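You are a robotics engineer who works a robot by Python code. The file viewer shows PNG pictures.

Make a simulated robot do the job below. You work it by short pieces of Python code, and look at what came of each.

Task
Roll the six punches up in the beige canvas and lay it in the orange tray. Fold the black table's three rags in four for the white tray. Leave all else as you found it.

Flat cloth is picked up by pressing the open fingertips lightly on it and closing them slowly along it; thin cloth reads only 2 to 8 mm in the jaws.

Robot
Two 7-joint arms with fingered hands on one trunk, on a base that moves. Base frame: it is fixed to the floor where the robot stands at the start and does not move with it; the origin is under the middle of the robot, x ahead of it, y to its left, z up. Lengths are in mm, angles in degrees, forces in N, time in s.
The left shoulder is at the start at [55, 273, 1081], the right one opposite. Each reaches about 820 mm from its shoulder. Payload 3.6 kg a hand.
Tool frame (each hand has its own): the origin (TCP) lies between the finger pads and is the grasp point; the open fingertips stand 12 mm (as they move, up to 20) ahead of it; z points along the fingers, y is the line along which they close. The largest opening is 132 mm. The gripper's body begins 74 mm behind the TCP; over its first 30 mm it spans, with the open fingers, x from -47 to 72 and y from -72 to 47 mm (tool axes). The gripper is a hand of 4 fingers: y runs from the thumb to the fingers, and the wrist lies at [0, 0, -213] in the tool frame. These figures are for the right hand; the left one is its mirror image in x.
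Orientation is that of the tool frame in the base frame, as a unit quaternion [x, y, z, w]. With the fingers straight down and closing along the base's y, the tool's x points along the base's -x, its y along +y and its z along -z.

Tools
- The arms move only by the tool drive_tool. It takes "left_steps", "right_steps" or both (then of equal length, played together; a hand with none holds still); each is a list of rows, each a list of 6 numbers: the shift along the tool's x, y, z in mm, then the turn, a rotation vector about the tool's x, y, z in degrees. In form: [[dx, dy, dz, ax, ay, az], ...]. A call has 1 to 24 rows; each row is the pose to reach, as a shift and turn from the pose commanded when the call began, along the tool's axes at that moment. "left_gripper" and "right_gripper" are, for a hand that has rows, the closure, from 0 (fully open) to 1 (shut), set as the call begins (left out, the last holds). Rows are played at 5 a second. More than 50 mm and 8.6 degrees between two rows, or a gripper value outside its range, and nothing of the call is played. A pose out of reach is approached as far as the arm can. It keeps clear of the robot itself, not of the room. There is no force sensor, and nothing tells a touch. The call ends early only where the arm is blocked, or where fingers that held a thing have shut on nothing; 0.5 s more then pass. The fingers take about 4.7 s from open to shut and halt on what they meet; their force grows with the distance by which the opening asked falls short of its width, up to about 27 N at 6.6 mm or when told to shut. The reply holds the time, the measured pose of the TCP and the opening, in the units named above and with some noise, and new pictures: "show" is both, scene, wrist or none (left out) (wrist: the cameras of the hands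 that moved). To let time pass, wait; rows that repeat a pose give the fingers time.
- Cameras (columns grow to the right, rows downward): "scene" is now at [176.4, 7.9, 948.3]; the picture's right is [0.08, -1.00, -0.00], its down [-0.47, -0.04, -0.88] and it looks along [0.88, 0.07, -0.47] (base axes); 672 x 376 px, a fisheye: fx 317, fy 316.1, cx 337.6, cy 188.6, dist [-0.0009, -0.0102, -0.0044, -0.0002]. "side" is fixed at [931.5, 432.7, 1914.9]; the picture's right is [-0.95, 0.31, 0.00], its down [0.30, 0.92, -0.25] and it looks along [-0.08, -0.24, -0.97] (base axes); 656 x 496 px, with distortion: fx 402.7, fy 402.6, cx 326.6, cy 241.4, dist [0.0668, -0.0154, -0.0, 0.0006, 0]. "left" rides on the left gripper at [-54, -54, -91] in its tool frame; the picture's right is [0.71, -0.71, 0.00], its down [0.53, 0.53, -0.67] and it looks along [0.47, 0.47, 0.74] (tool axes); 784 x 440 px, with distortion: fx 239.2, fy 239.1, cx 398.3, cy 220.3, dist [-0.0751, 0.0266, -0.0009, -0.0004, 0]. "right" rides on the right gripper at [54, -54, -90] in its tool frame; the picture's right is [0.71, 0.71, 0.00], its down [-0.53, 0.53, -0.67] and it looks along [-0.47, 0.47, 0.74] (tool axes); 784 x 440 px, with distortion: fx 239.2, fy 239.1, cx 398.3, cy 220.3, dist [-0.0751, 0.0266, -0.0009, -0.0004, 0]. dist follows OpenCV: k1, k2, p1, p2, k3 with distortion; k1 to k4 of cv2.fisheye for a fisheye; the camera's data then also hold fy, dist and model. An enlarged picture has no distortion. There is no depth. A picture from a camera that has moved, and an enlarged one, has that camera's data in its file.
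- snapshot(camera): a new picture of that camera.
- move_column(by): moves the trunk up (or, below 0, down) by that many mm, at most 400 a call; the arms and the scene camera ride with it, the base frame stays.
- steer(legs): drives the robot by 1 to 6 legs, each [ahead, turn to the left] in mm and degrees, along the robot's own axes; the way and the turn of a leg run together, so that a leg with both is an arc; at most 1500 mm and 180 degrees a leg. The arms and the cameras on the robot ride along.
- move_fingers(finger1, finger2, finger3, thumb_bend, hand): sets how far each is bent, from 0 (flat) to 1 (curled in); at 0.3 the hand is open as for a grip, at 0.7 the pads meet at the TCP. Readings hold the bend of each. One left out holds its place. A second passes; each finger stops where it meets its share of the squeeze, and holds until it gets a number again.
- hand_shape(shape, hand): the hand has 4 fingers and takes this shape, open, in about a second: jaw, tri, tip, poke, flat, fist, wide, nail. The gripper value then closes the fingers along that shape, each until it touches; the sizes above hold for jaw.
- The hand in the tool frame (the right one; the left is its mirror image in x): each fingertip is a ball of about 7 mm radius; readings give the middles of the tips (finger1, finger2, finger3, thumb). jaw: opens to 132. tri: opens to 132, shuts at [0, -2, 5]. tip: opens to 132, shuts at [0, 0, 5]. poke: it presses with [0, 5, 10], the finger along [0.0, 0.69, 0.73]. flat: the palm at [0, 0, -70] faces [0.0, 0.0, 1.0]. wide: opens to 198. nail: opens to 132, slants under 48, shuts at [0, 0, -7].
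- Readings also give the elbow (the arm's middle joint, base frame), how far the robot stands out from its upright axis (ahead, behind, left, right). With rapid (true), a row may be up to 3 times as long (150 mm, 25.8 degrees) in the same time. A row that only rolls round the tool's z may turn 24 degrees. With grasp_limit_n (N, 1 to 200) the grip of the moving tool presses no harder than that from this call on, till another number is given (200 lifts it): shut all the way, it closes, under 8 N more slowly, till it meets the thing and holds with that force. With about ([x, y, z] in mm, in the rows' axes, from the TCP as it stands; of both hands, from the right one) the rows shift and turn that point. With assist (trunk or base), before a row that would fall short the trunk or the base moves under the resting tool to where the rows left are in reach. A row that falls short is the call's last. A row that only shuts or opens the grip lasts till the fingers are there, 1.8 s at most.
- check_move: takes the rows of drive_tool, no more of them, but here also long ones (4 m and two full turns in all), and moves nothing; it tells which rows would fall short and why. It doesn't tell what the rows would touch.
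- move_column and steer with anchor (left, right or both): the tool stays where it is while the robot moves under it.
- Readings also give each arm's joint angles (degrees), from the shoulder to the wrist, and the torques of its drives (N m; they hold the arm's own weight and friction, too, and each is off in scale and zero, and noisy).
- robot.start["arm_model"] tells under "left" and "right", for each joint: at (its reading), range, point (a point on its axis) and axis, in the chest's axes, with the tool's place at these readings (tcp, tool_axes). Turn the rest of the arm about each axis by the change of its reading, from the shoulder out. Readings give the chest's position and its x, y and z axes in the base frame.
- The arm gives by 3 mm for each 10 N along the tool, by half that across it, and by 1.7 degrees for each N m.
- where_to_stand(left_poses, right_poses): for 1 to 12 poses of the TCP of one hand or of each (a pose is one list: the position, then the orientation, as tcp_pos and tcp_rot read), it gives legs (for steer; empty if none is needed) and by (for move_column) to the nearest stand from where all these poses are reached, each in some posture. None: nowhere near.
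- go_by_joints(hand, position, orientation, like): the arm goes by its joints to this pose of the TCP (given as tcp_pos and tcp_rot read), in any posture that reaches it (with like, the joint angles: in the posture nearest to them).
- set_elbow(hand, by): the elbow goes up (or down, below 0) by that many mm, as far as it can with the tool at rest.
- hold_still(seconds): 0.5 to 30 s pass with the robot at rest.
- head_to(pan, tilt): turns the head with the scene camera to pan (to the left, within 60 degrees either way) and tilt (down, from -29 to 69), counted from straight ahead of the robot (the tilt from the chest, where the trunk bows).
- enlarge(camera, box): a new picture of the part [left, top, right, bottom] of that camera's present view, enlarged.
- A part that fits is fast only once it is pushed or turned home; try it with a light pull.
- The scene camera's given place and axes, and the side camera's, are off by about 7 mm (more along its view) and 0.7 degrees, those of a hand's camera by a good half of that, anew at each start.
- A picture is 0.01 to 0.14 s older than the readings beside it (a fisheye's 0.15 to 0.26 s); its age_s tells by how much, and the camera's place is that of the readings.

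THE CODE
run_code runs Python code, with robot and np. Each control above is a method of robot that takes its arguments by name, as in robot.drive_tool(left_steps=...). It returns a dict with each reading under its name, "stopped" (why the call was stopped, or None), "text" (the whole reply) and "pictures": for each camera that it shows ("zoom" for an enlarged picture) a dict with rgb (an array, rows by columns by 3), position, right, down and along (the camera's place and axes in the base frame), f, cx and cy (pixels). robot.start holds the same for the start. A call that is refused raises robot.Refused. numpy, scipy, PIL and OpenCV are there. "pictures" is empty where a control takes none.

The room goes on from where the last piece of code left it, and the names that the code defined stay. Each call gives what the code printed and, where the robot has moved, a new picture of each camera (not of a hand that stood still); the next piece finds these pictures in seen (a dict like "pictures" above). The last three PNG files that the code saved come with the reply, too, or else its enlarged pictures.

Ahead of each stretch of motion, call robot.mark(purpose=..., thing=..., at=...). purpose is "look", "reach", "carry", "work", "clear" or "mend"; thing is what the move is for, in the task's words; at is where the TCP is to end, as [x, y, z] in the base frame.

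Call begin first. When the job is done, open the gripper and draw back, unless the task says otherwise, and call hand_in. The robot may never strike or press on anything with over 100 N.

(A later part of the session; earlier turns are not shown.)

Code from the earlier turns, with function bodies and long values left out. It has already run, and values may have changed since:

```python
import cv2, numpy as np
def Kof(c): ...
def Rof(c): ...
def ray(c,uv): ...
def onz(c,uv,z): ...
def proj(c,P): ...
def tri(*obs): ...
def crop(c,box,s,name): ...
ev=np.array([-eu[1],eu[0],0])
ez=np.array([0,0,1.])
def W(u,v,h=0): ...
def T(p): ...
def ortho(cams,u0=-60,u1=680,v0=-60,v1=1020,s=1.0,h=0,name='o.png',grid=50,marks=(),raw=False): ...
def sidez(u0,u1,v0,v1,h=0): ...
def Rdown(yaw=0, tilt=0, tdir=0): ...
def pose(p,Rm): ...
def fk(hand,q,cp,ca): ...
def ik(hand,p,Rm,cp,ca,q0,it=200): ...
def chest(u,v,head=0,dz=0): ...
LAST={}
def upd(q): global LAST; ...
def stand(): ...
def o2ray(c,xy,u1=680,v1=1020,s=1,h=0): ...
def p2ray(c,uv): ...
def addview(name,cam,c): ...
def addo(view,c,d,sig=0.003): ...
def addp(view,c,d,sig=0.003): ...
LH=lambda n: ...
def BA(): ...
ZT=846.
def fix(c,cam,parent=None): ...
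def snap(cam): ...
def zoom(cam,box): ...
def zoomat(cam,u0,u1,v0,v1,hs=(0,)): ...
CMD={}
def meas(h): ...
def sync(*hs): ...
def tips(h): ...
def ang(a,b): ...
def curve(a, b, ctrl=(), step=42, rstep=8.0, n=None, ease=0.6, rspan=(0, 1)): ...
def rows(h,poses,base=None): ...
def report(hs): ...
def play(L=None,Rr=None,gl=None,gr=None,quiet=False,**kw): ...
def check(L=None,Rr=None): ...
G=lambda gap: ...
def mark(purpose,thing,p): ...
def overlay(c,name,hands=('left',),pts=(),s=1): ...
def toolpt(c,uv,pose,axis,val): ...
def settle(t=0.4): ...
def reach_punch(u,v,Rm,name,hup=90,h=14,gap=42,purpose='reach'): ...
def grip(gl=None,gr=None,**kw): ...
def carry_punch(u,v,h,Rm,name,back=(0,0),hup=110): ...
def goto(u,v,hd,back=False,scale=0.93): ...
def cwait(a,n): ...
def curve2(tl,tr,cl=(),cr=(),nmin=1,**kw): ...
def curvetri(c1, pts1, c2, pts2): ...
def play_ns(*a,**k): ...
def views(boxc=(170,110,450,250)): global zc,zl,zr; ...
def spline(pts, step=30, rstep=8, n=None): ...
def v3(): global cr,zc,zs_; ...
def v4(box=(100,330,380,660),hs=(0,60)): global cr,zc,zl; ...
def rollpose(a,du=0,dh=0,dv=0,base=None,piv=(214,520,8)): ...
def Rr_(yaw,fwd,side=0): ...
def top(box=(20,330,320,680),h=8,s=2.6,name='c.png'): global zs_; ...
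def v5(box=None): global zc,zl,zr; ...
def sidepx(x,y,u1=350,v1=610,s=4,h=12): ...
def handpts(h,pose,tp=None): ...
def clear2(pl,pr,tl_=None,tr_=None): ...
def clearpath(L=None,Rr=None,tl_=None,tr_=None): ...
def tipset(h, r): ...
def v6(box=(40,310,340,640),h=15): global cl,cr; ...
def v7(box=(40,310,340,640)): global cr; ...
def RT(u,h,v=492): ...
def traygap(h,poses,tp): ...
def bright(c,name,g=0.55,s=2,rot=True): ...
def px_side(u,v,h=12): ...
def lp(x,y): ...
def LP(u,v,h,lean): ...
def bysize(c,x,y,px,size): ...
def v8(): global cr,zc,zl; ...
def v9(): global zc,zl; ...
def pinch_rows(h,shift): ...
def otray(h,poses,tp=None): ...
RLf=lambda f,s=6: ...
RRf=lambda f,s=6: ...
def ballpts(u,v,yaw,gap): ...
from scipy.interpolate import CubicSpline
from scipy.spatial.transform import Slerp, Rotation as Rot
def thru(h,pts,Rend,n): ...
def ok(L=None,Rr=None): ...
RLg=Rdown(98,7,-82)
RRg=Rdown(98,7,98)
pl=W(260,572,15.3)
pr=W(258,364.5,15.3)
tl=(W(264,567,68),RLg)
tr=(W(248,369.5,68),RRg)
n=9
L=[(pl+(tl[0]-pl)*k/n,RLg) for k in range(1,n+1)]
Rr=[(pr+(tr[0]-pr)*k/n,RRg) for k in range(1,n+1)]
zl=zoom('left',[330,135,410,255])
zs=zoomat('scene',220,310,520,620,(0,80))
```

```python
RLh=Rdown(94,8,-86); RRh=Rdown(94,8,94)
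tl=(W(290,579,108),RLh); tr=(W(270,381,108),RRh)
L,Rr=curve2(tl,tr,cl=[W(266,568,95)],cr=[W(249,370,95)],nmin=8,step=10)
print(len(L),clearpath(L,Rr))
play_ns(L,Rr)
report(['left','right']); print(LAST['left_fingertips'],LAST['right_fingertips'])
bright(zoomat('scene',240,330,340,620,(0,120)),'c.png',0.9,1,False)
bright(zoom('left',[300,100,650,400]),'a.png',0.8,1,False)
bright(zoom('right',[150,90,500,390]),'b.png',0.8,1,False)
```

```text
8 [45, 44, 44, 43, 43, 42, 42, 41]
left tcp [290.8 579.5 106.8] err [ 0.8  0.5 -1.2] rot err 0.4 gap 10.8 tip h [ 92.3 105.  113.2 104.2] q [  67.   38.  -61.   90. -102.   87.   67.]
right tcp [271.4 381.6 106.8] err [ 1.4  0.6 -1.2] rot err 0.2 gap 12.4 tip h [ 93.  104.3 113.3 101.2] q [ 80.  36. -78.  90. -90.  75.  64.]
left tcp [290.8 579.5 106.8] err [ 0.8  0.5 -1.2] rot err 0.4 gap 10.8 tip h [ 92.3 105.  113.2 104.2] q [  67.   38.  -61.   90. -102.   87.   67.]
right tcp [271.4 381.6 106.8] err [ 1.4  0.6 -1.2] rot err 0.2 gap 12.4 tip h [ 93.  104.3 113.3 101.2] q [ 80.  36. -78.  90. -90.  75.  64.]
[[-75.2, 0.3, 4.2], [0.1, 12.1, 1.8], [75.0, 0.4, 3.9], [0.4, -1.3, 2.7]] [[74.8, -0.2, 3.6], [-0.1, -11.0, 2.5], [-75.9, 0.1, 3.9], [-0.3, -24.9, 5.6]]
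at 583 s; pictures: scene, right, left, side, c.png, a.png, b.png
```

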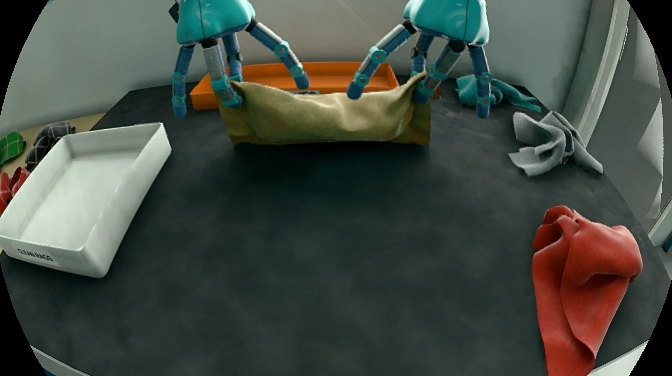

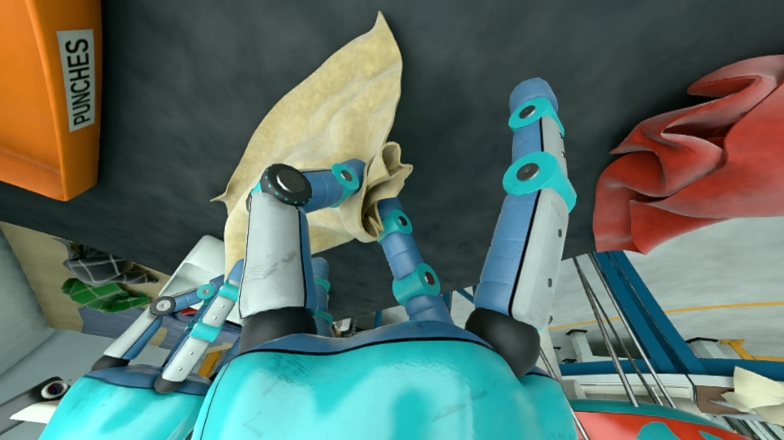

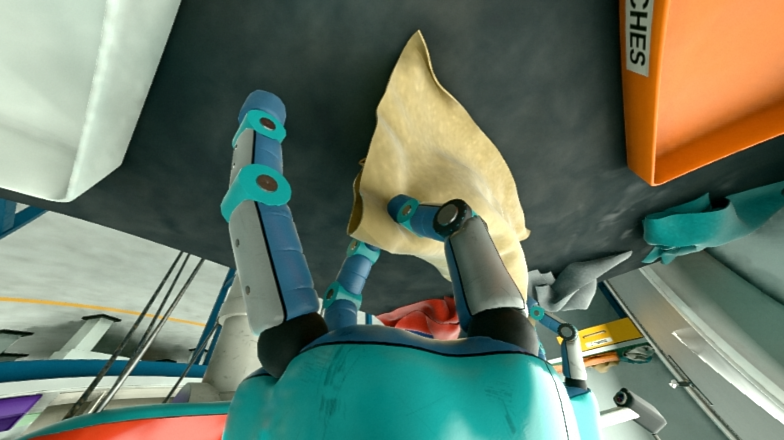

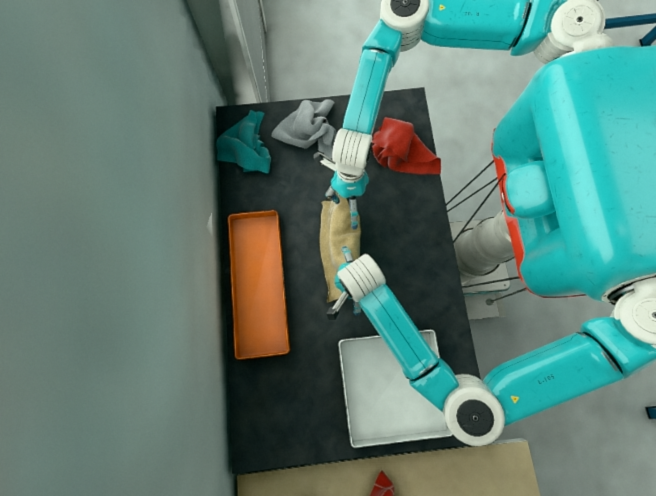

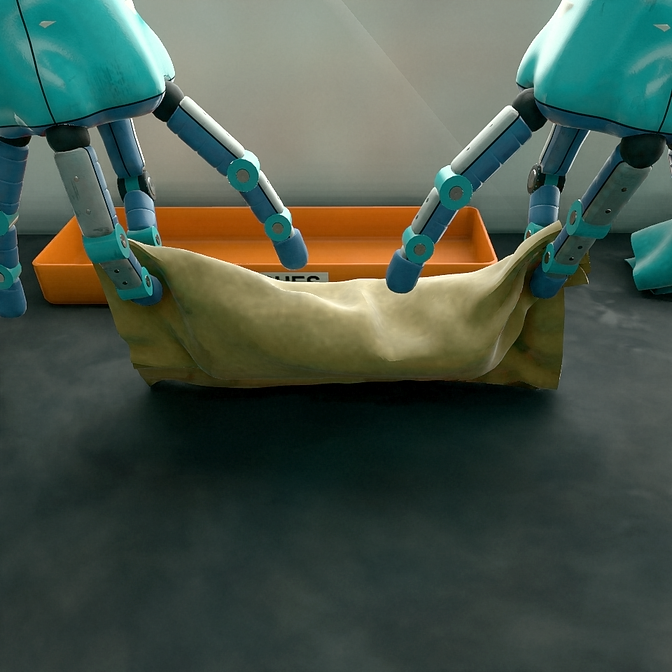

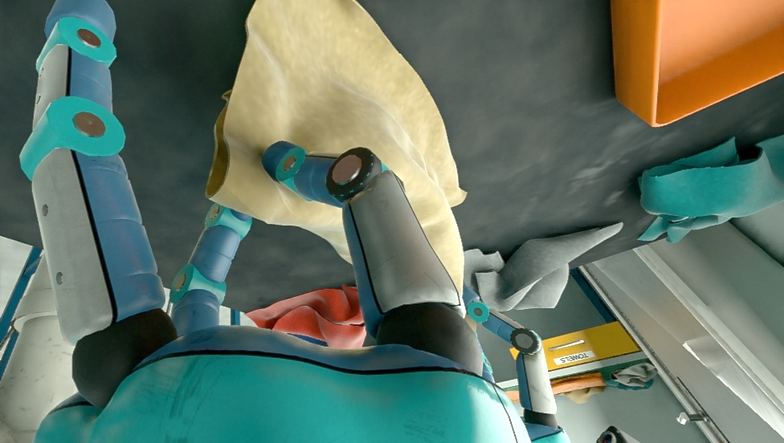

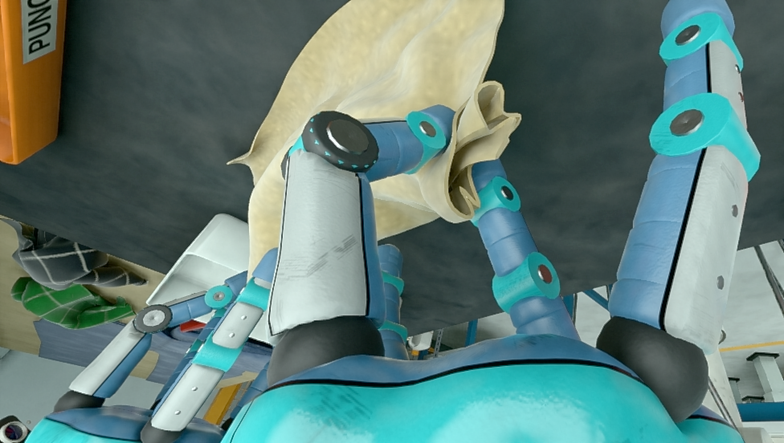

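```python
top(box=(200,400,340,660),h=70,s=3,name='c.png')
zc=zoomat('scene',240,330,340,620,(0,120))
for nm,px in (('bottom L',(235,378)),('bottom M',(350,376)),('bottom R',(465,374)),('hem L',(150,387)),('hem R',(557,388)),('hem M',(420,382))):
    print(nm,[np.round(T(onz(zc,px,ZT+hh))).tolist() for hh in (0,15,45,55,65)])
cl=snap('left'); cr=snap('right')
print('hem L corner',[np.round(T(onz(cl,(419,30),ZT+hh))).tolist() for hh in (5,15,25)])
print('hem R corner',[np.round(T(onz(cr,(380,11),ZT+hh))).tolist() for hh in (5,15,25)])
```

```text
bottom L [[352.0, 558.0, 0.0], [329.0, 553.0, 15.0], [282.0, 542.0, 45.0], [267.0, 538.0, 55.0], [251.0, 535.0, 65.0]]
bottom M [[354.0, 478.0, 0.0], [330.0, 478.0, 15.0], [284.0, 477.0, 45.0], [268.0, 476.0, 55.0], [253.0, 476.0, 65.0]]
bottom R [[356.0, 398.0, 0.0], [332.0, 402.0, 15.0], [285.0, 411.0, 45.0], [270.0, 414.0, 55.0], [254.0, 417.0, 65.0]]
hem L [[341.0, 615.0, 0.0], [318.0, 606.0, 15.0], [273.0, 588.0, 45.0], [258.0, 582.0, 55.0], [243.0, 576.0, 65.0]]
hem R [[338.0, 337.0, 0.0], [315.0, 345.0, 15.0], [271.0, 361.0, 45.0], [256.0, 367.0, 55.0], [241.0, 372.0, 65.0]]
hem M [[346.0, 430.0, 0.0], [323.0, 432.0, 15.0], [277.0, 437.0, 45.0], [262.0, 439.0, 55.0], [247.0, 440.0, 65.0]]
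hem L corner [[348.0, 610.0, 5.0], [348.0, 613.0, 15.0], [347.0, 615.0, 25.0]]
hem R corner [[338.0, 351.0, 5.0], [338.0, 349.0, 15.0], [338.0, 347.0, 25.0]]
at 583 s; pictures: c.png
```

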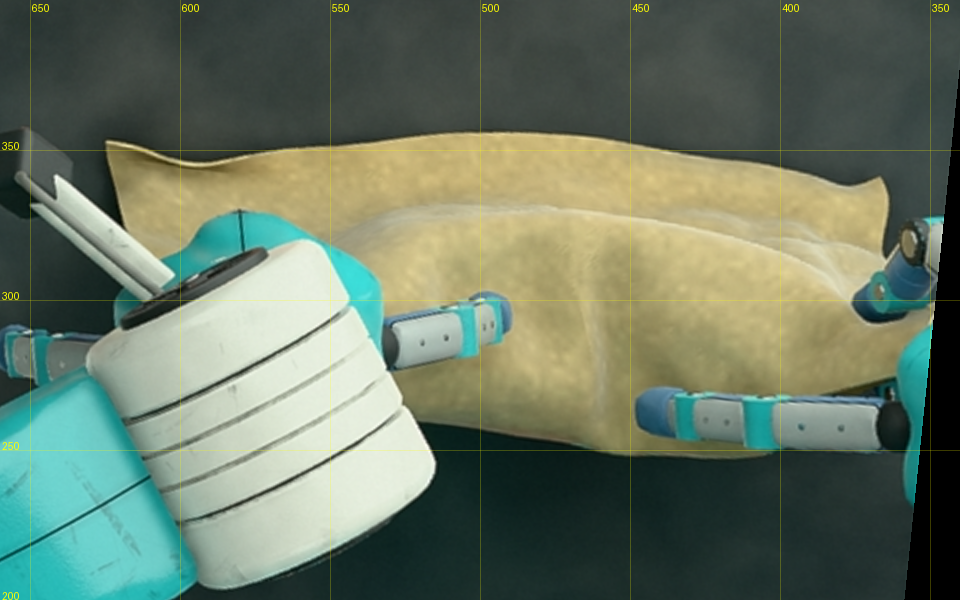

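```python
def boxd(P,lo,hi):
    d=np.maximum(np.maximum(np.array(lo)-P,P-np.array(hi)),0); return np.linalg.norm(d,axis=1)
def wallgap(h,poses,tp,walls):
    out=[]
    for ps in poses:
        P,r=handpts(h,ps,tp); Q=np.array([T(p) for p in P])
        if h=='left': Q=Q+np.array([3,2,-4.5])
        else: Q=Q+np.array([0,-7,-4])
        ds=np.array([boxd(Q,lo,hi)-r for lo,hi in walls]); i=np.unravel_index(np.argmin(ds),ds.shape)
        out.append((int(round(ds.min())),int(i[0]),int(i[1])))
    return out
OW=[((456,355,0),(461,731,35)),((588,355,0),(593,731,35)),((456,355,0),(593,360,35)),((456,726,0),(593,731,35)),((456,355,0),(593,731,3)),((613,-200,0),(700,1200,900))]
tpL=np.array(LAST['left_fingertips']); tpR=np.array(LAST['right_fingertips'])
offL=(tpL[1]+tpL[3])/2; offR=(tpR[1]+tpR[3])/2
def at(h,u,v,hh,Rx):   # pose whose pinch point (told) is at u,v,hh
    return (W(u,v,hh)-Rx.apply(offL if h=='left' else offR),Rx)
print('pinch now',np.round(T(CMD['left'][0]+CMD['left'][1].apply(offL)),1),np.round(T(CMD['right'][0]+CMD['right'][1].apply(offR)),1))
for f_ in (36,40,44):
  for u,hh in ((522,52),(530,52),(530,46),(536,46)):
    a=at('left',u-3,622,hh,RLf(f_,6)); b=at('right',u,424,hh,RRf(f_,8))
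    ta=ok(curve(CMD['left'],a,ctrl=[W(430,620,110)],n=10),None); tb=ok(None,curve(CMD['right'],b,ctrl=[W(430,420,110)],n=10))
    print(f_,u,hh,'OK' if ta.startswith('every') else ta[ta.find('short by'):][:16],'OK' if tb.startswith('every') else tb[tb.find('short by'):][:16],wallgap('left',[a],tpL,OW),wallgap('right',[b],tpR,OW))
cs=snap('scene'); overlay(cs,'s.png',hands=('left','right'),s=2)
```

```text
pinch now [284.7 578.1 105.8] [287.9 383.  104. ]
36 522 52 OK OK [(6, 0, 19)] [(-9, 0, 19)]
36 530 52 OK short by 11.0 mm [(13, 0, 19)] [(-4, 0, 18)]
36 530 46 OK short by 13.0 mm [(11, 0, 18)] [(-5, 0, 18)]
36 536 46 OK short by 23.0 mm [(16, 0, 18)] [(-1, 0, 17)]
40 522 52 OK OK [(4, 0, 19)] [(-10, 0, 18)]
40 530 52 OK OK [(12, 0, 18)] [(-5, 0, 18)]
40 530 46 OK OK [(9, 0, 18)] [(-8, 0, 17)]
40 536 46 OK short by 11.0 mm [(14, 0, 17)] [(-4, 0, 17)]
44 522 52 OK OK [(3, 0, 18)] [(-10, 0, 18)]
44 530 52 OK OK [(10, 0, 18)] [(-7, 0, 17)]
44 530 46 OK OK [(7, 0, 17)] [(-9, 0, 17)]
44 536 46 OK OK [(12, 0, 17)] [(-6, 0, 16)]
at 583 s; pictures: scene, side, s.png
```

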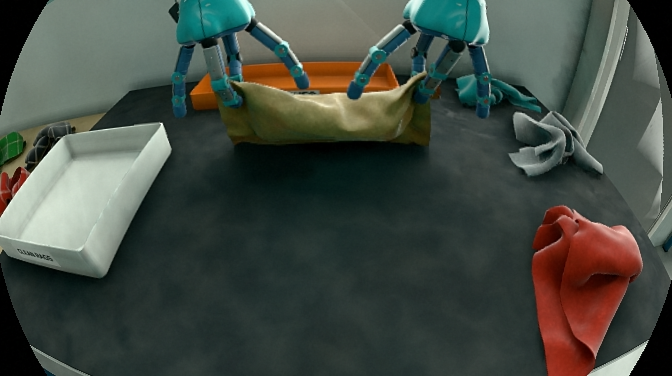

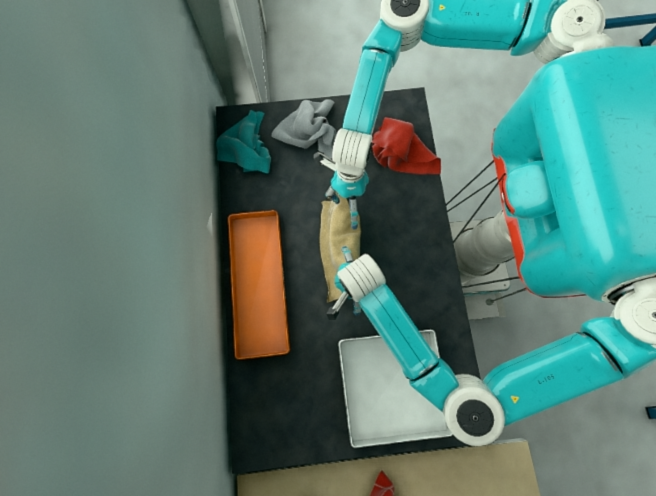

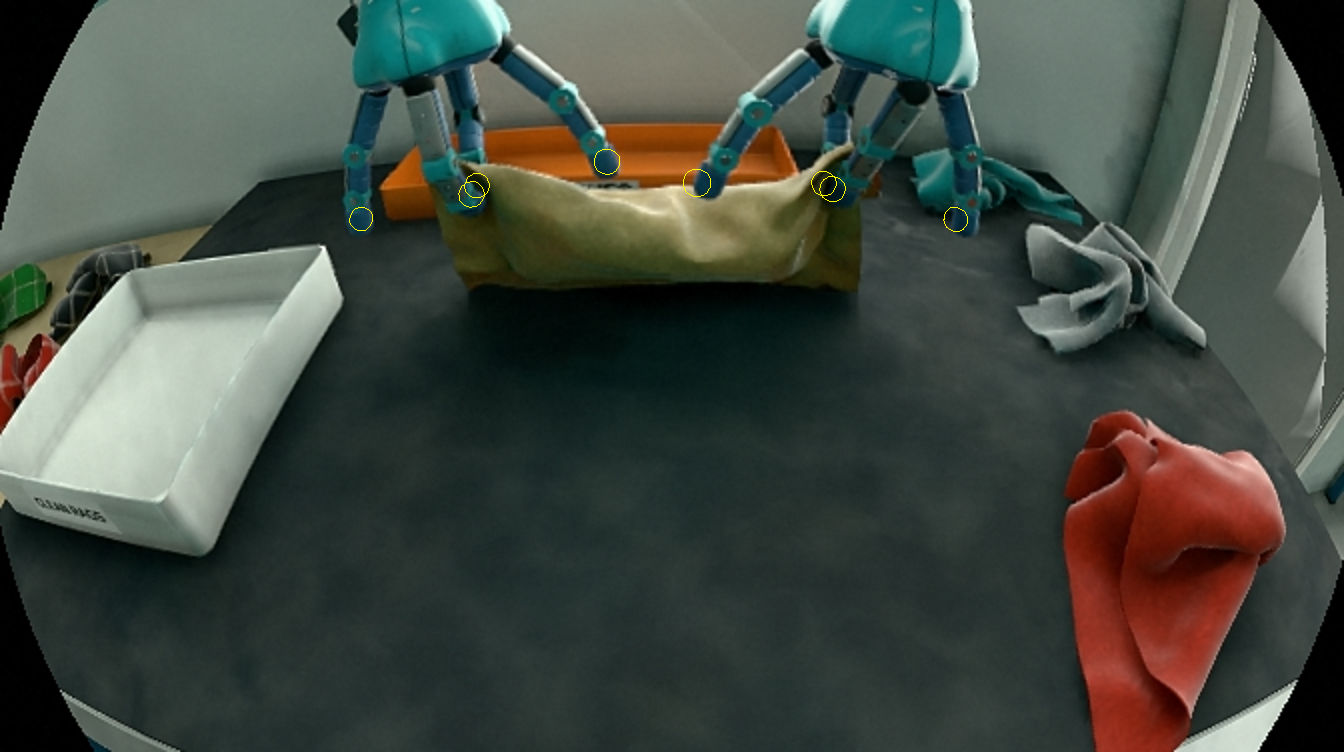

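```python
def inplane(c,h,px,x0):
    p,Rx=meas(h) if isinstance(meas(h),tuple) else (None,None)
    o=np.array(c['position']); d=ray(c,px); d=d[1] if isinstance(d,tuple) else d
    ot=Rx.inv().apply(o-p); dt=Rx.inv().apply(d); t=(x0-ot[0])/dt[0]; return ot+t*dt
cr=snap('right'); cl=snap('left')
zr=zoom('right',[340,170,500,350]); bright(zr,'a.png',0.8,1,False)
zl=zoom('left',[280,200,440,350]); bright(zl,'b.png',0.8,1,False)
for px in ((401,222),(427,279)): print('R',np.round(inplane(cr,'right',px,9),1))
for px in ((357,248),(333,291)): print('L',np.round(inplane(cl,'left',px,-9),1))
P,r=handpts('right',(np.zeros(3),Rot.identity()),tpR); print(np.round(P[13:26],0))
```

```text
R [[   9.  -103.  -141.2]]
R [[   9.  -103.  -141.2]]
L [[ -9.   -9.7 -46.4]]
L [[ -9.   -9.7 -46.4]]
[[  0.  35. -72.]
 [  0.  36. -63.]
 [  0.  37. -54.]
 [  0.  37. -45.]
 [  0.  38. -36.]
 [  0.  39. -27.]
 [  0.  40. -19.]
 [ -0.  31. -15.]
 [ -0.  23. -12.]
 [ -0.  14.  -8.]
 [ -0.   6.  -5.]
 [ -0.  -3.  -1.]
 [ -0. -11.   2.]]
at 583 s; pictures: a.png, b.png
```

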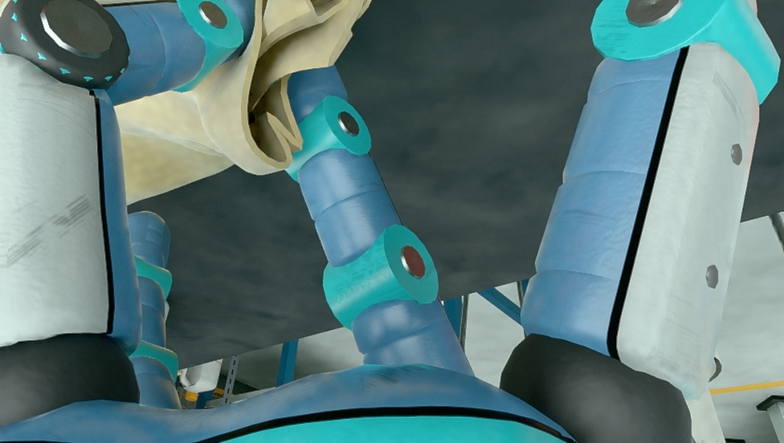

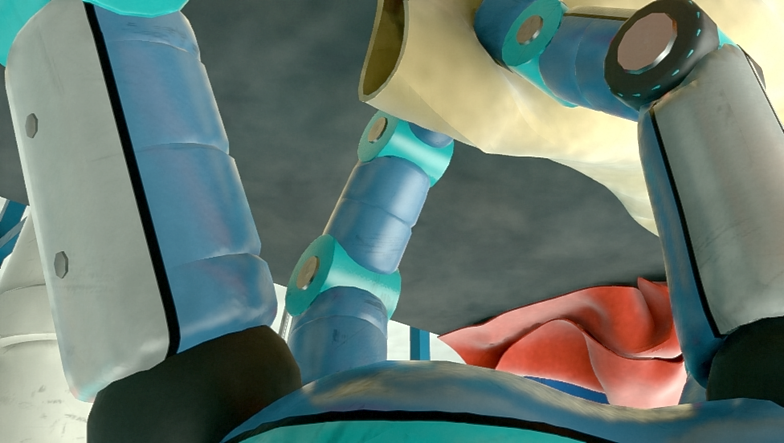

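```python
print(meas('right'))
def inplane(c,h,px,x0):
    p=np.array(LAST[h+'_tcp_pos']); Rx=Rot.from_quat(LAST[h+'_tcp_rot'])
    o=np.array(c['position']); d=np.array(c['along'])+np.array(c['right'])*(px[0]-c['cx'])/c['f']+np.array(c['down'])*(px[1]-c['cy'])/c['f']
    ot=Rx.inv().apply(o-p); dt=Rx.inv().apply(d); t=(x0-ot[0])/dt[0]; return ot+t*dt
for px in ((349,123),(413,261)): print('R',np.round(inplane(zr,'right',px,8.5),1))
for px in ((378,128),(308,272)): print('L',np.round(inplane(zl,'left',px,-8.5),1))
for px in ((531,30),(648,40)): print('L thumb',np.round(inplane(zl,'left',px,-8.5),1))
```

```text
(array([763.2, 125.4, 952.8]), Rotation.from_matrix(array([[-0.1, -1. ,  0. ],
                            [-1. ,  0.1,  0.1],
                            [-0.1,  0. , -1. ]])))
R [  8.5  -5.7 -17.7]
R [  8.5   8.8 -40. ]
L [ -8.5  22.3 -12.6]
L [ -8.5  35.2 -35. ]
L thumb [ -8.5 -14.2 -17.1]
L thumb [ -8.5 -31.9 -33.9]
at 583 s; pictures: none, as the robot has not moved
```

```python
def path(h,keys,n):
    # keys: (u,v,h,R) of the pinch point; starts from the commanded pose
    off=offL if h=='left' else offR
    p0,R0=CMD[h]; P=np.array([p0+R0.apply(off)]+[W(*k[:3]) for k in keys]); Rs=Rot.concatenate([R0]+[k[3] for k in keys])
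    d=np.r_[0,np.cumsum(np.linalg.norm(np.diff(P,axis=0),axis=1))]; t=d/d[-1]
    cs_=CubicSpline(t,P,bc_type='natural'); sl=Slerp(t,Rs)
    x=np.linspace(0,1,n+1)[1:]; x=0.5*x+0.5*(x*x*(3-2*x))
    return [(cs_(a)-sl(a).apply(off),sl(a)) for a in np.clip(x,0,1)]
K=[(312,8,123,4),(378,22,119,17),(440,29,104,30),(478,29,95,36),(503,29,91,39)]
L=path('left',[(u-3,578+dv,hh+1,RLf(f_,7)) for u,dv,hh,f_ in K],18)
Rr=path('right',[(u,383+dv,hh,RRf(f_,8)) for u,dv,hh,f_ in K],18)
check(L,Rr); print(clearpath(L,Rr)); print(wallgap('left',L[-6:],tpL,OW),wallgap('right',Rr[-6:],tpR,OW))
mark('carry','canvas roll (to the orange tray)',at('left',527,607,50,RLf(41,7))[0])
play_ns(L,Rr)
report(['left','right']); print(LAST['left_fingertips'],LAST['right_fingertips'])
bright(zoomat('scene',450,560,350,680,(0,120)),'c.png',0.9,1,False)
bright(snap('left'),'a.png',0.8,2,False)
top(box=(380,630,330,690),h=55,s=2.8,name='b.png')
```

```text
every row is in reach
left fingertips at the last pose, as now bent (base frame): [[1060.0, 370.0, 934.0], [1028.0, 301.0, 935.0], [1018.0, 227.0, 948.0], [1040.0, 299.0, 943.0]]
right fingertips at the last pose, as now bent (base frame): [[974.0, 36.0, 918.0], [990.0, 108.0, 934.0], [991.0, 184.0, 934.0], [1002.0, 106.0, 941.0]]
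[39, 37, 35, 35, 35, 35, 35, 35, 35, 35, 35, 35, 35, 35, 35, 35, 35, 35]
[(48, 0, 12), (47, 0, 12), (45, 0, 23), (41, 0, 21), (39, 0, 19), (36, 0, 19)] [(45, 0, 12), (40, 0, 12), (38, 2, 12), (34, 0, 21), (29, 0, 20), (25, 0, 19)]
left tcp [503.2 607.3  96.7] err [ 0.4 -0.2 -0.4] rot err 0.1 gap 10.4 tip h [ 86.2  87.7 100.5  95.5] q [  69.   30.  -65.   61. -131.   52.   50.]
right tcp [486.9 411.4  81.3] err [ 0.4  0.2 -1.5] rot err 0.6 gap 12.0 tip h [70.9 88.1 86.1 93.5] q [  80.   18.  -84.   51. -122.   46.   62.]
left tcp [503.2 607.3  96.7] err [ 0.4 -0.2 -0.4] rot err 0.1 gap 10.4 tip h [ 86.2  87.7 100.5  95.5] q [  69.   30.  -65.   61. -131.   52.   50.]
right tcp [486.9 411.4  81.3] err [ 0.4  0.2 -1.5] rot err 0.6 gap 12.0 tip h [70.9 88.1 86.1 93.5] q [  80.   18.  -84.   51. -122.   46.   62.]
[[-75.2, 0.3, 4.2], [0.1, 12.1, 1.8], [75.0, 0.4, 3.9], [0.4, -1.3, 2.7]] [[74.8, -0.2, 3.6], [-0.1, -12.3, 1.1], [-75.9, 0.1, 3.9], [-0.1, -26.0, 5.2]]
at 588 s; pictures: scene, right, left, side, c.png, a.png, b.png
```

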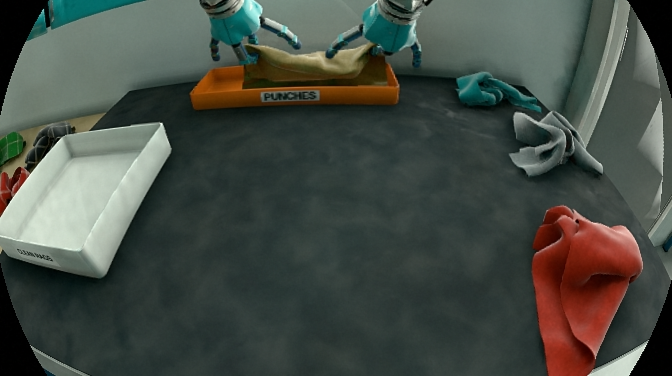

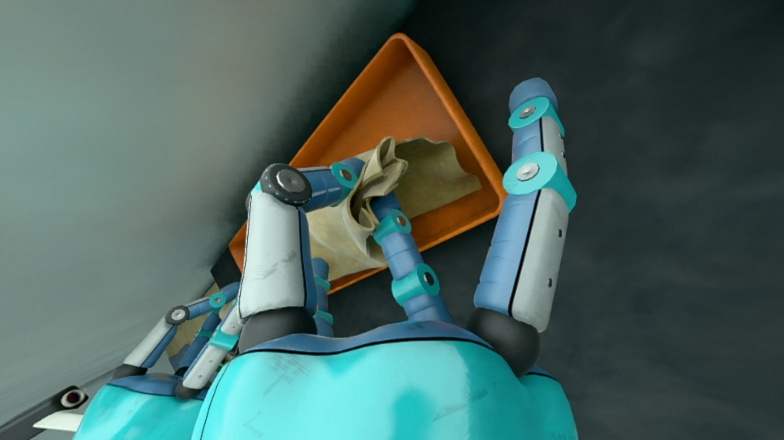

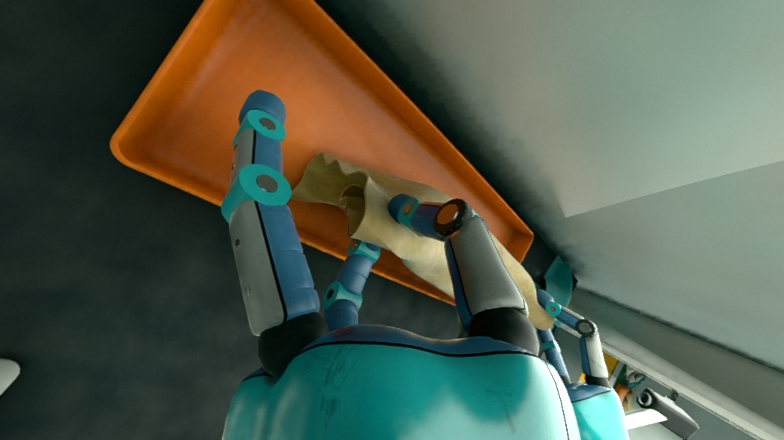

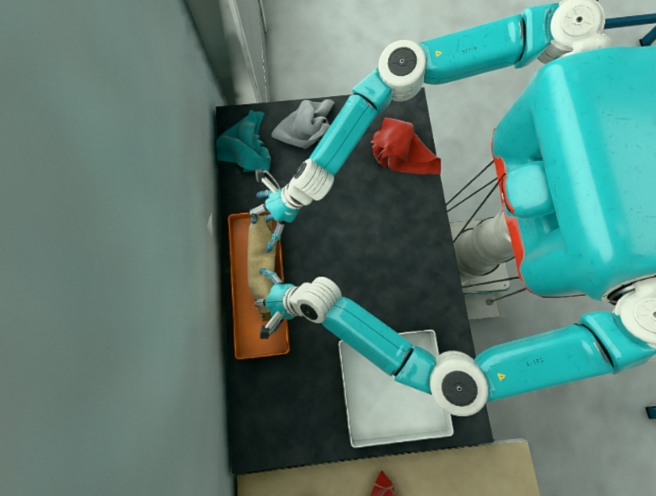

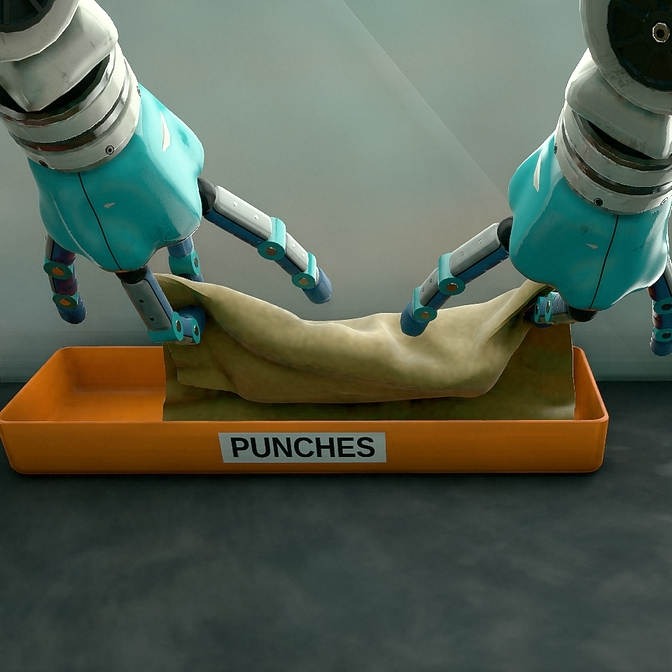

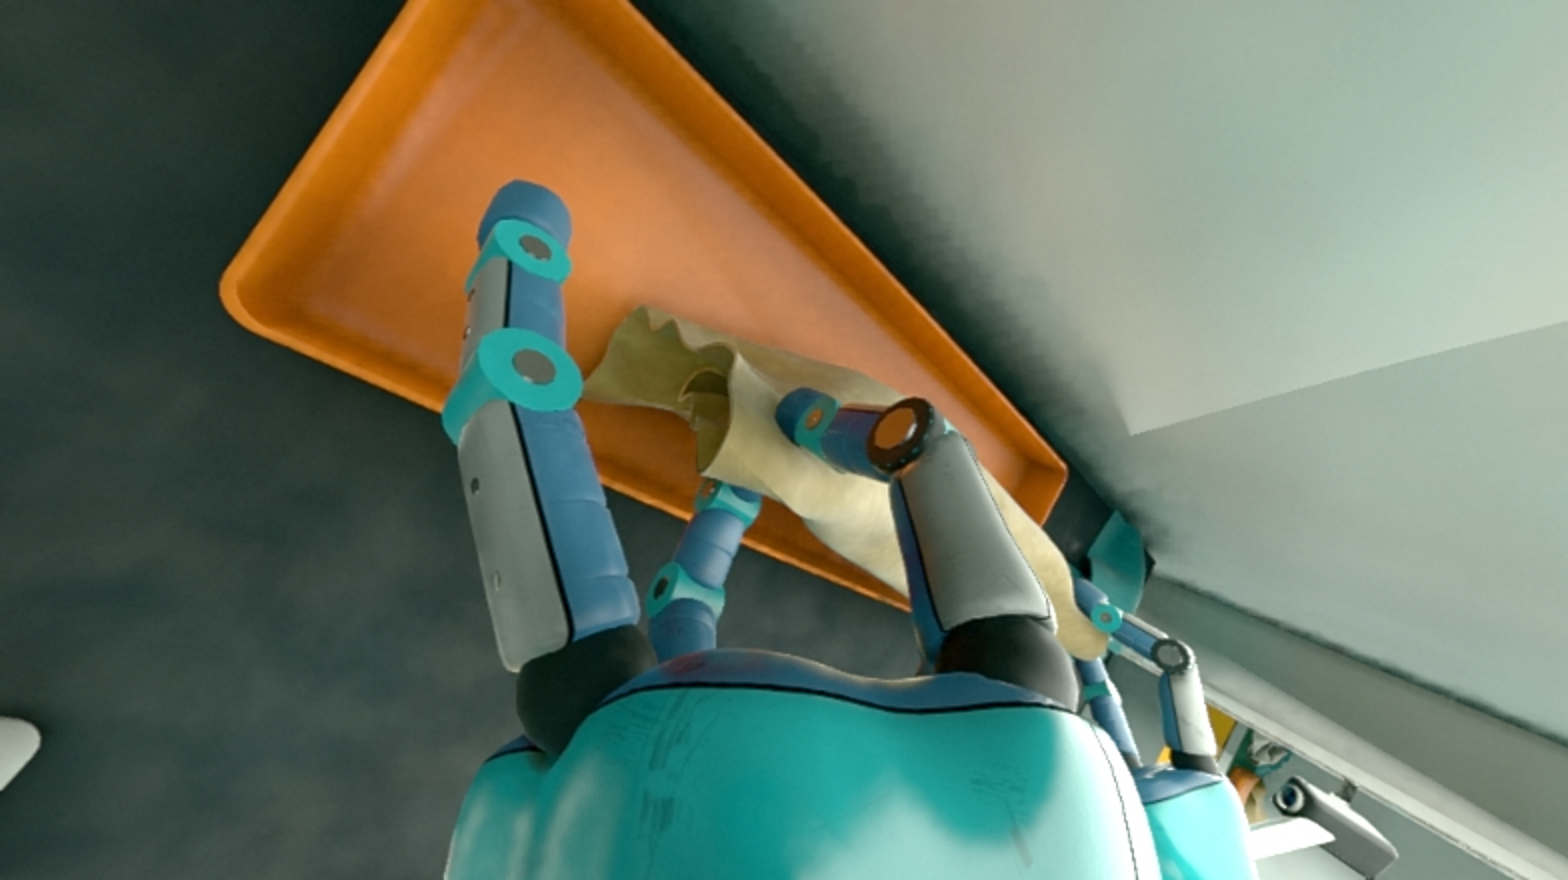

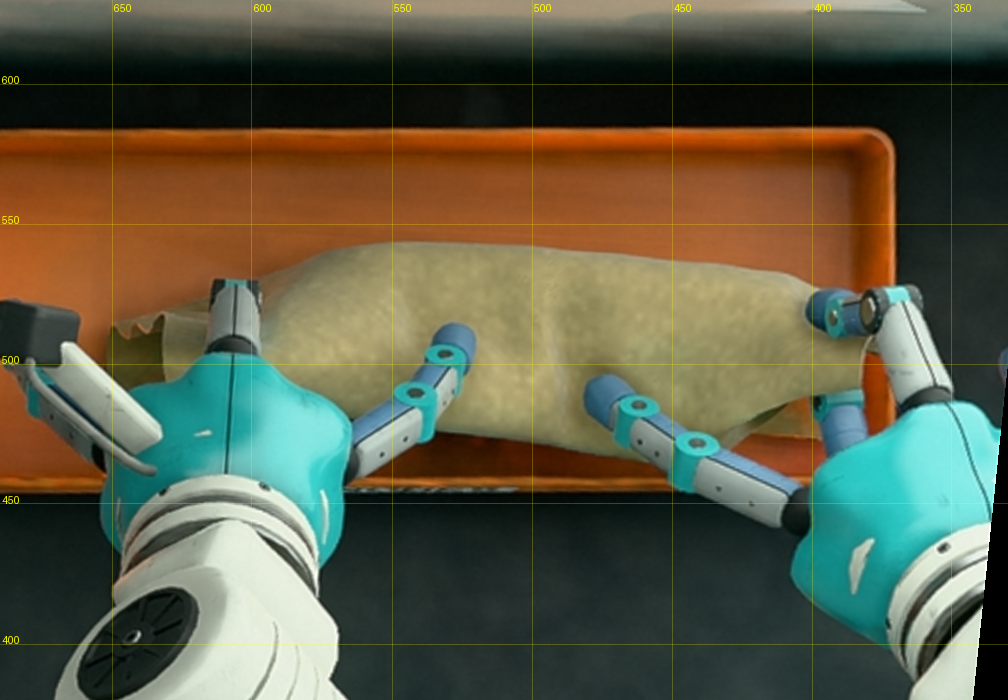

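```python
K=[(515,34,74,40),(524,38,56,41),(527,39,46,41)]
L=path('left',[(u-3,578+dv,hh+1,RLf(f_,7)) for u,dv,hh,f_ in K],10)
Rr=path('right',[(u,383+dv,hh+2,RRf(f_,8)) for u,dv,hh,f_ in K],10)
print(ok(L,Rr)[:60]); print(wallgap('left',L[-3:],tpL,OW),wallgap('right',Rr[-3:],tpR,OW))
play_ns(L[:8],Rr[:8])
report(['left','right'])
bright(zoomat('scene',450,560,350,680,(0,120)),'c.png',0.9,1,False)
bright(snap('right'),'a.png',0.8,2,False)
bright(snap('left'),'b.png',0.8,2,False)
Lrest,Rrest=L[8:],Rr[8:]
print([np.round(T(p+Rx.apply(offR))).tolist() for p,Rx in Rr[6:]])
```

```text
every row is in reach
left fingertips at the last pose, as n
[(8, 0, 19), (7, 0, 18), (6, 0, 18)] [(-7, 0, 18), (-8, 0, 18), (-8, 0, 17)]
left tcp [524.8 617.3  60.4] err [0.4 0.5 0.6] rot err 0.4 gap 10.4 tip h [49.8 51.2 64.5 59.3] q [  68.   24.  -65.   48. -130.   44.   45.]
right tcp [509.1 420.8  47.2] err [0.4 0.3 0.6] rot err 0.4 gap 12.0 tip h [36.8 54.4 52.1 60.3] q [  77.    7.  -83.   30. -119.   37.   52.]
left tcp [524.8 617.3  60.4] err [0.4 0.5 0.6] rot err 0.4 gap 10.4 tip h [49.8 51.2 64.5 59.3] q [  68.   24.  -65.   48. -130.   44.   45.]
right tcp [509.1 420.8  47.2] err [0.4 0.3 0.6] rot err 0.4 gap 12.0 tip h [36.8 54.4 52.1 60.3] q [  77.    7.  -83.   30. -119.   37.   52.]
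[[523.0, 421.0, 60.0], [525.0, 421.0, 55.0], [526.0, 422.0, 51.0], [527.0, 422.0, 48.0]]
at 590 s; pictures: scene, right, left, side, c.png, a.png, b.png
```

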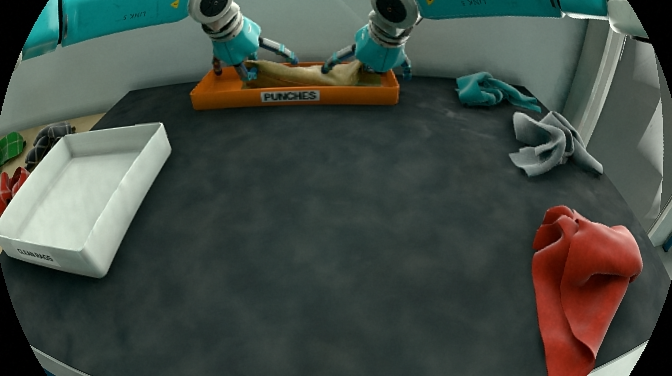

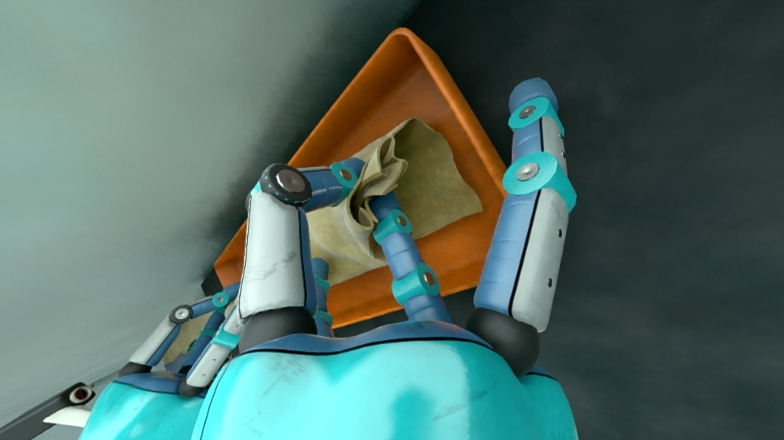

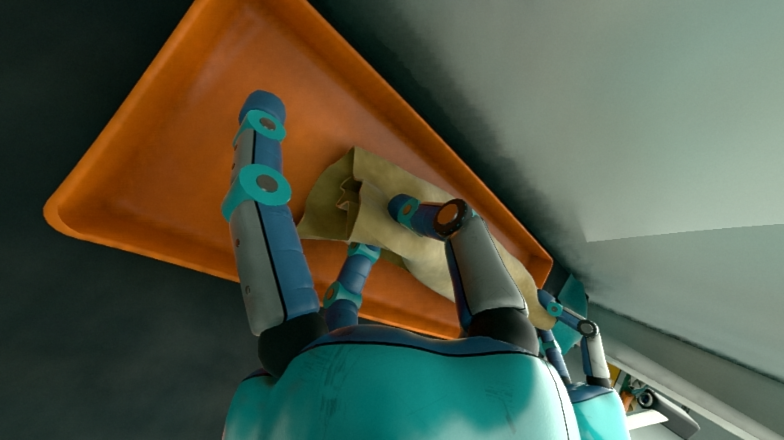

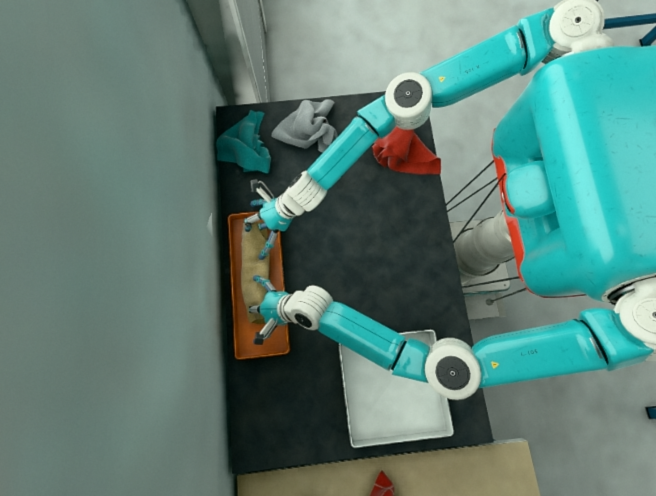

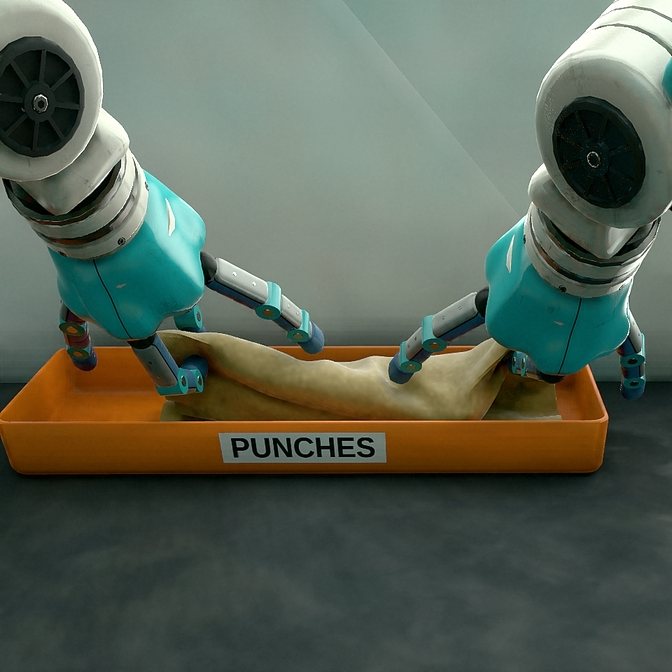

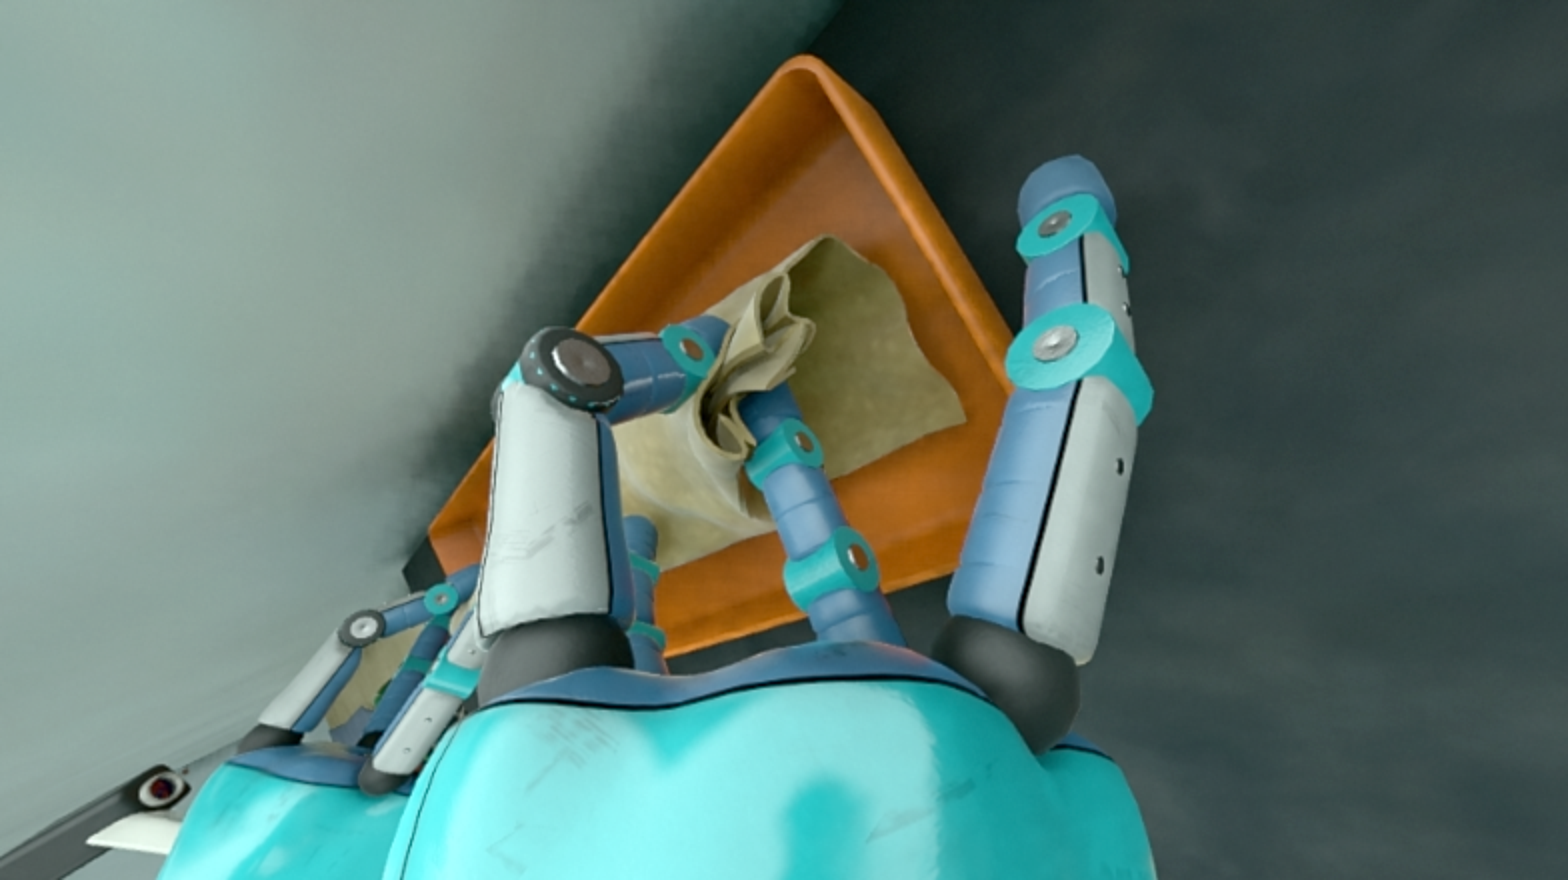

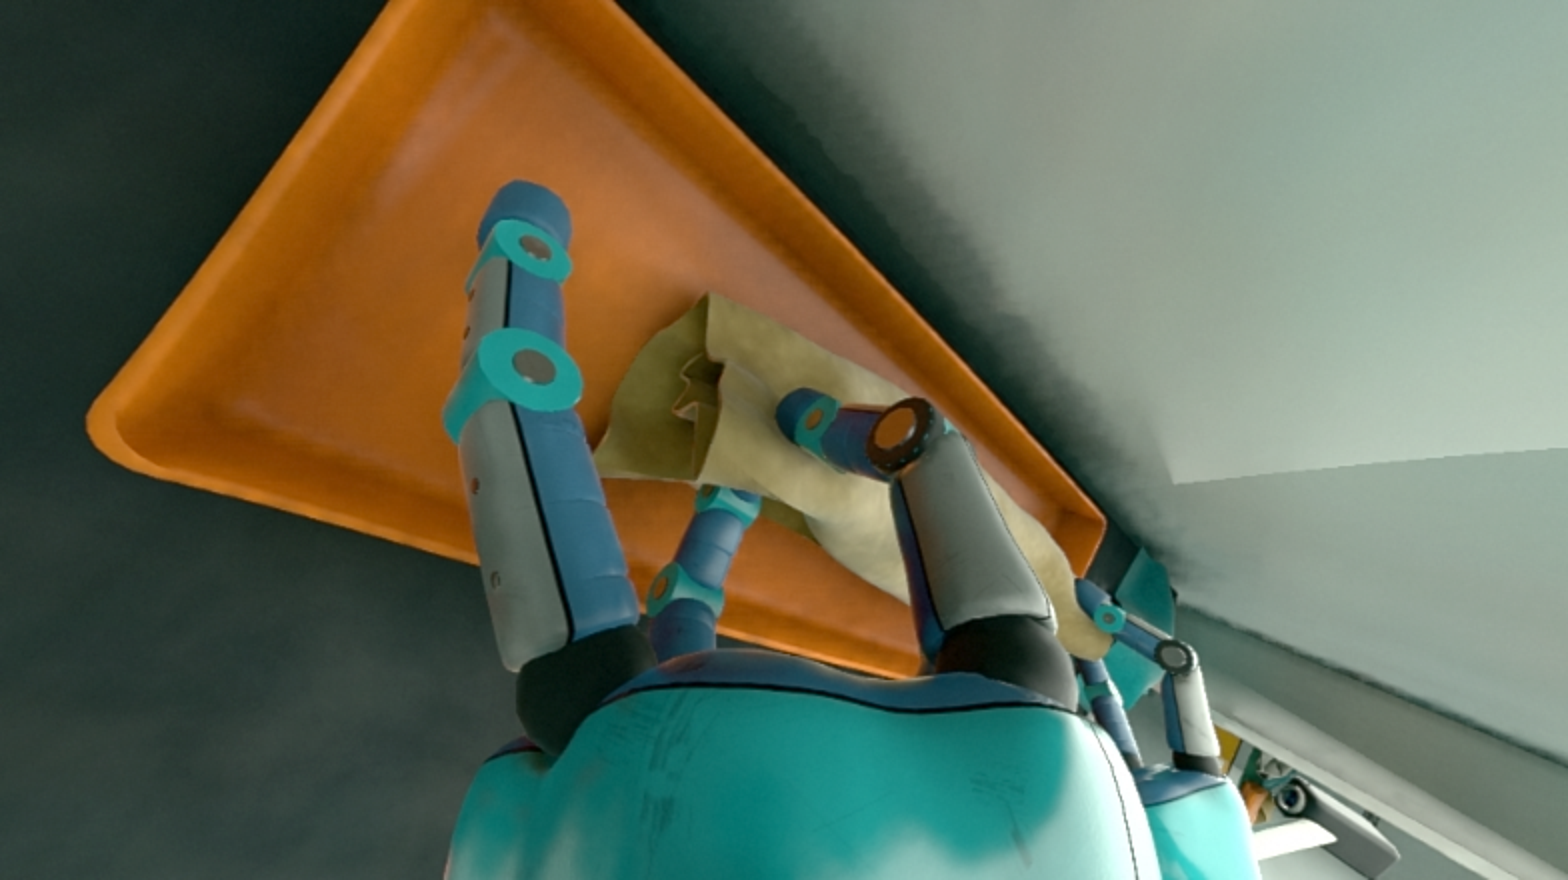

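```python
a=at('left',524,621,42,RLf(41,7)); b=at('right',527,418,47,RRf(41,8))
L=[Lrest[0],Lrest[1],a,a]; Rr=[Rrest[0],Rrest[1],b,b]
play_ns(L,Rr)
report(['left','right'])
mark('clear','canvas roll',W(440,635,135))
ups=[0,2,6,11,17,25]
L=[(a[0]+k*ez+0.15*k*ev,a[1]) for k in ups]; Rr=[(b[0]+k*ez-0.15*k*ev,b[1]) for k in ups]
play(L,Rr,G(32),G(38))
tl=(W(400,650,135),RLf(15,5)); tr=(W(390,370,135),RRf(15,5))
L,Rr=curve2(tl,tr,cl=[W(495,630,120)],cr=[W(485,405,115)],nmin=7)
play(L,Rr)
report(['left','right'])
top(box=(430,620,340,740),h=18,s=2.6,name='c.png')
bright(zoomat('left',470,580,380,660,(0,45)),'a.png',0.8,1,False)
bright(zoomat('right',470,580,380,660,(0,45)),'b.png',0.8,1,False)
```

```text
left tcp [526.6 622.7  48.2] err [-0.   1.2  1. ] rot err 0.3 gap 10.4 tip h [37.6 38.9 52.2 47.1] q [  67.   24.  -65.   45. -130.   42.   43.]
right tcp [511.3 417.6  39.3] err [0.4 0.4 1.1] rot err 0.1 gap 12.0 tip h [28.9 46.6 44.3 52.5] q [  76.    5.  -82.   27. -119.   36.   49.]
left tcp [526.6 622.7  48.2] err [-0.   1.2  1. ] rot err 0.3 gap 10.4 tip h [37.6 38.9 52.2 47.1] q [  67.   24.  -65.   45. -130.   42.   43.]
right tcp [511.3 417.6  39.3] err [0.4 0.4 1.1] rot err 0.1 gap 12.0 tip h [28.9 46.6 44.3 52.5] q [  76.    5.  -82.   27. -119.   36.   49.]
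left tcp [526.4 626.8  73. ] err [-0.3  1.5  0.8] rot err 0.3 gap 32.0 tip h [69.7 54.7 89.1 84.5] q [  68.   26.  -65.   50. -129.   45.   44.]
right tcp [510.9 413.7  63.6] err [0.  0.2 0.4] rot err 0.2 gap 38.4 tip h [58.5 42.8 81.  76.8] q [  78.   10.  -83.   36. -121.   39.   54.]
left tcp [399.8 651.  135.6] err [-0.2  1.   0.6] rot err 0.1 gap 32.0 tip h [135.1 125.1 152.8 136.7] q [  71.   42.  -61.   77. -109.   79.   48.]
right tcp [390.6 370.  135. ] err [ 0.6 -0.   0. ] rot err 0.2 gap 38.4 tip h [133.3 123.6 152.2 136.8] q [  85.   31.  -79.   71. -100.   71.   58.]
left tcp [399.8 651.  135.6] err [-0.2  1.   0.6] rot err 0.1 gap 32.0 tip h [135.1 125.1 152.8 136.7] q [  71.   42.  -61.   77. -109.   79.   48.]
right tcp [390.6 370.  135. ] err [ 0.6 -0.   0. ] rot err 0.2 gap 38.4 tip h [133.3 123.6 152.2 136.8] q [  85.   31.  -79.   71. -100.   71.   58.]
at 598 s; pictures: scene, right, left, side, c.png, a.png, b.png
```

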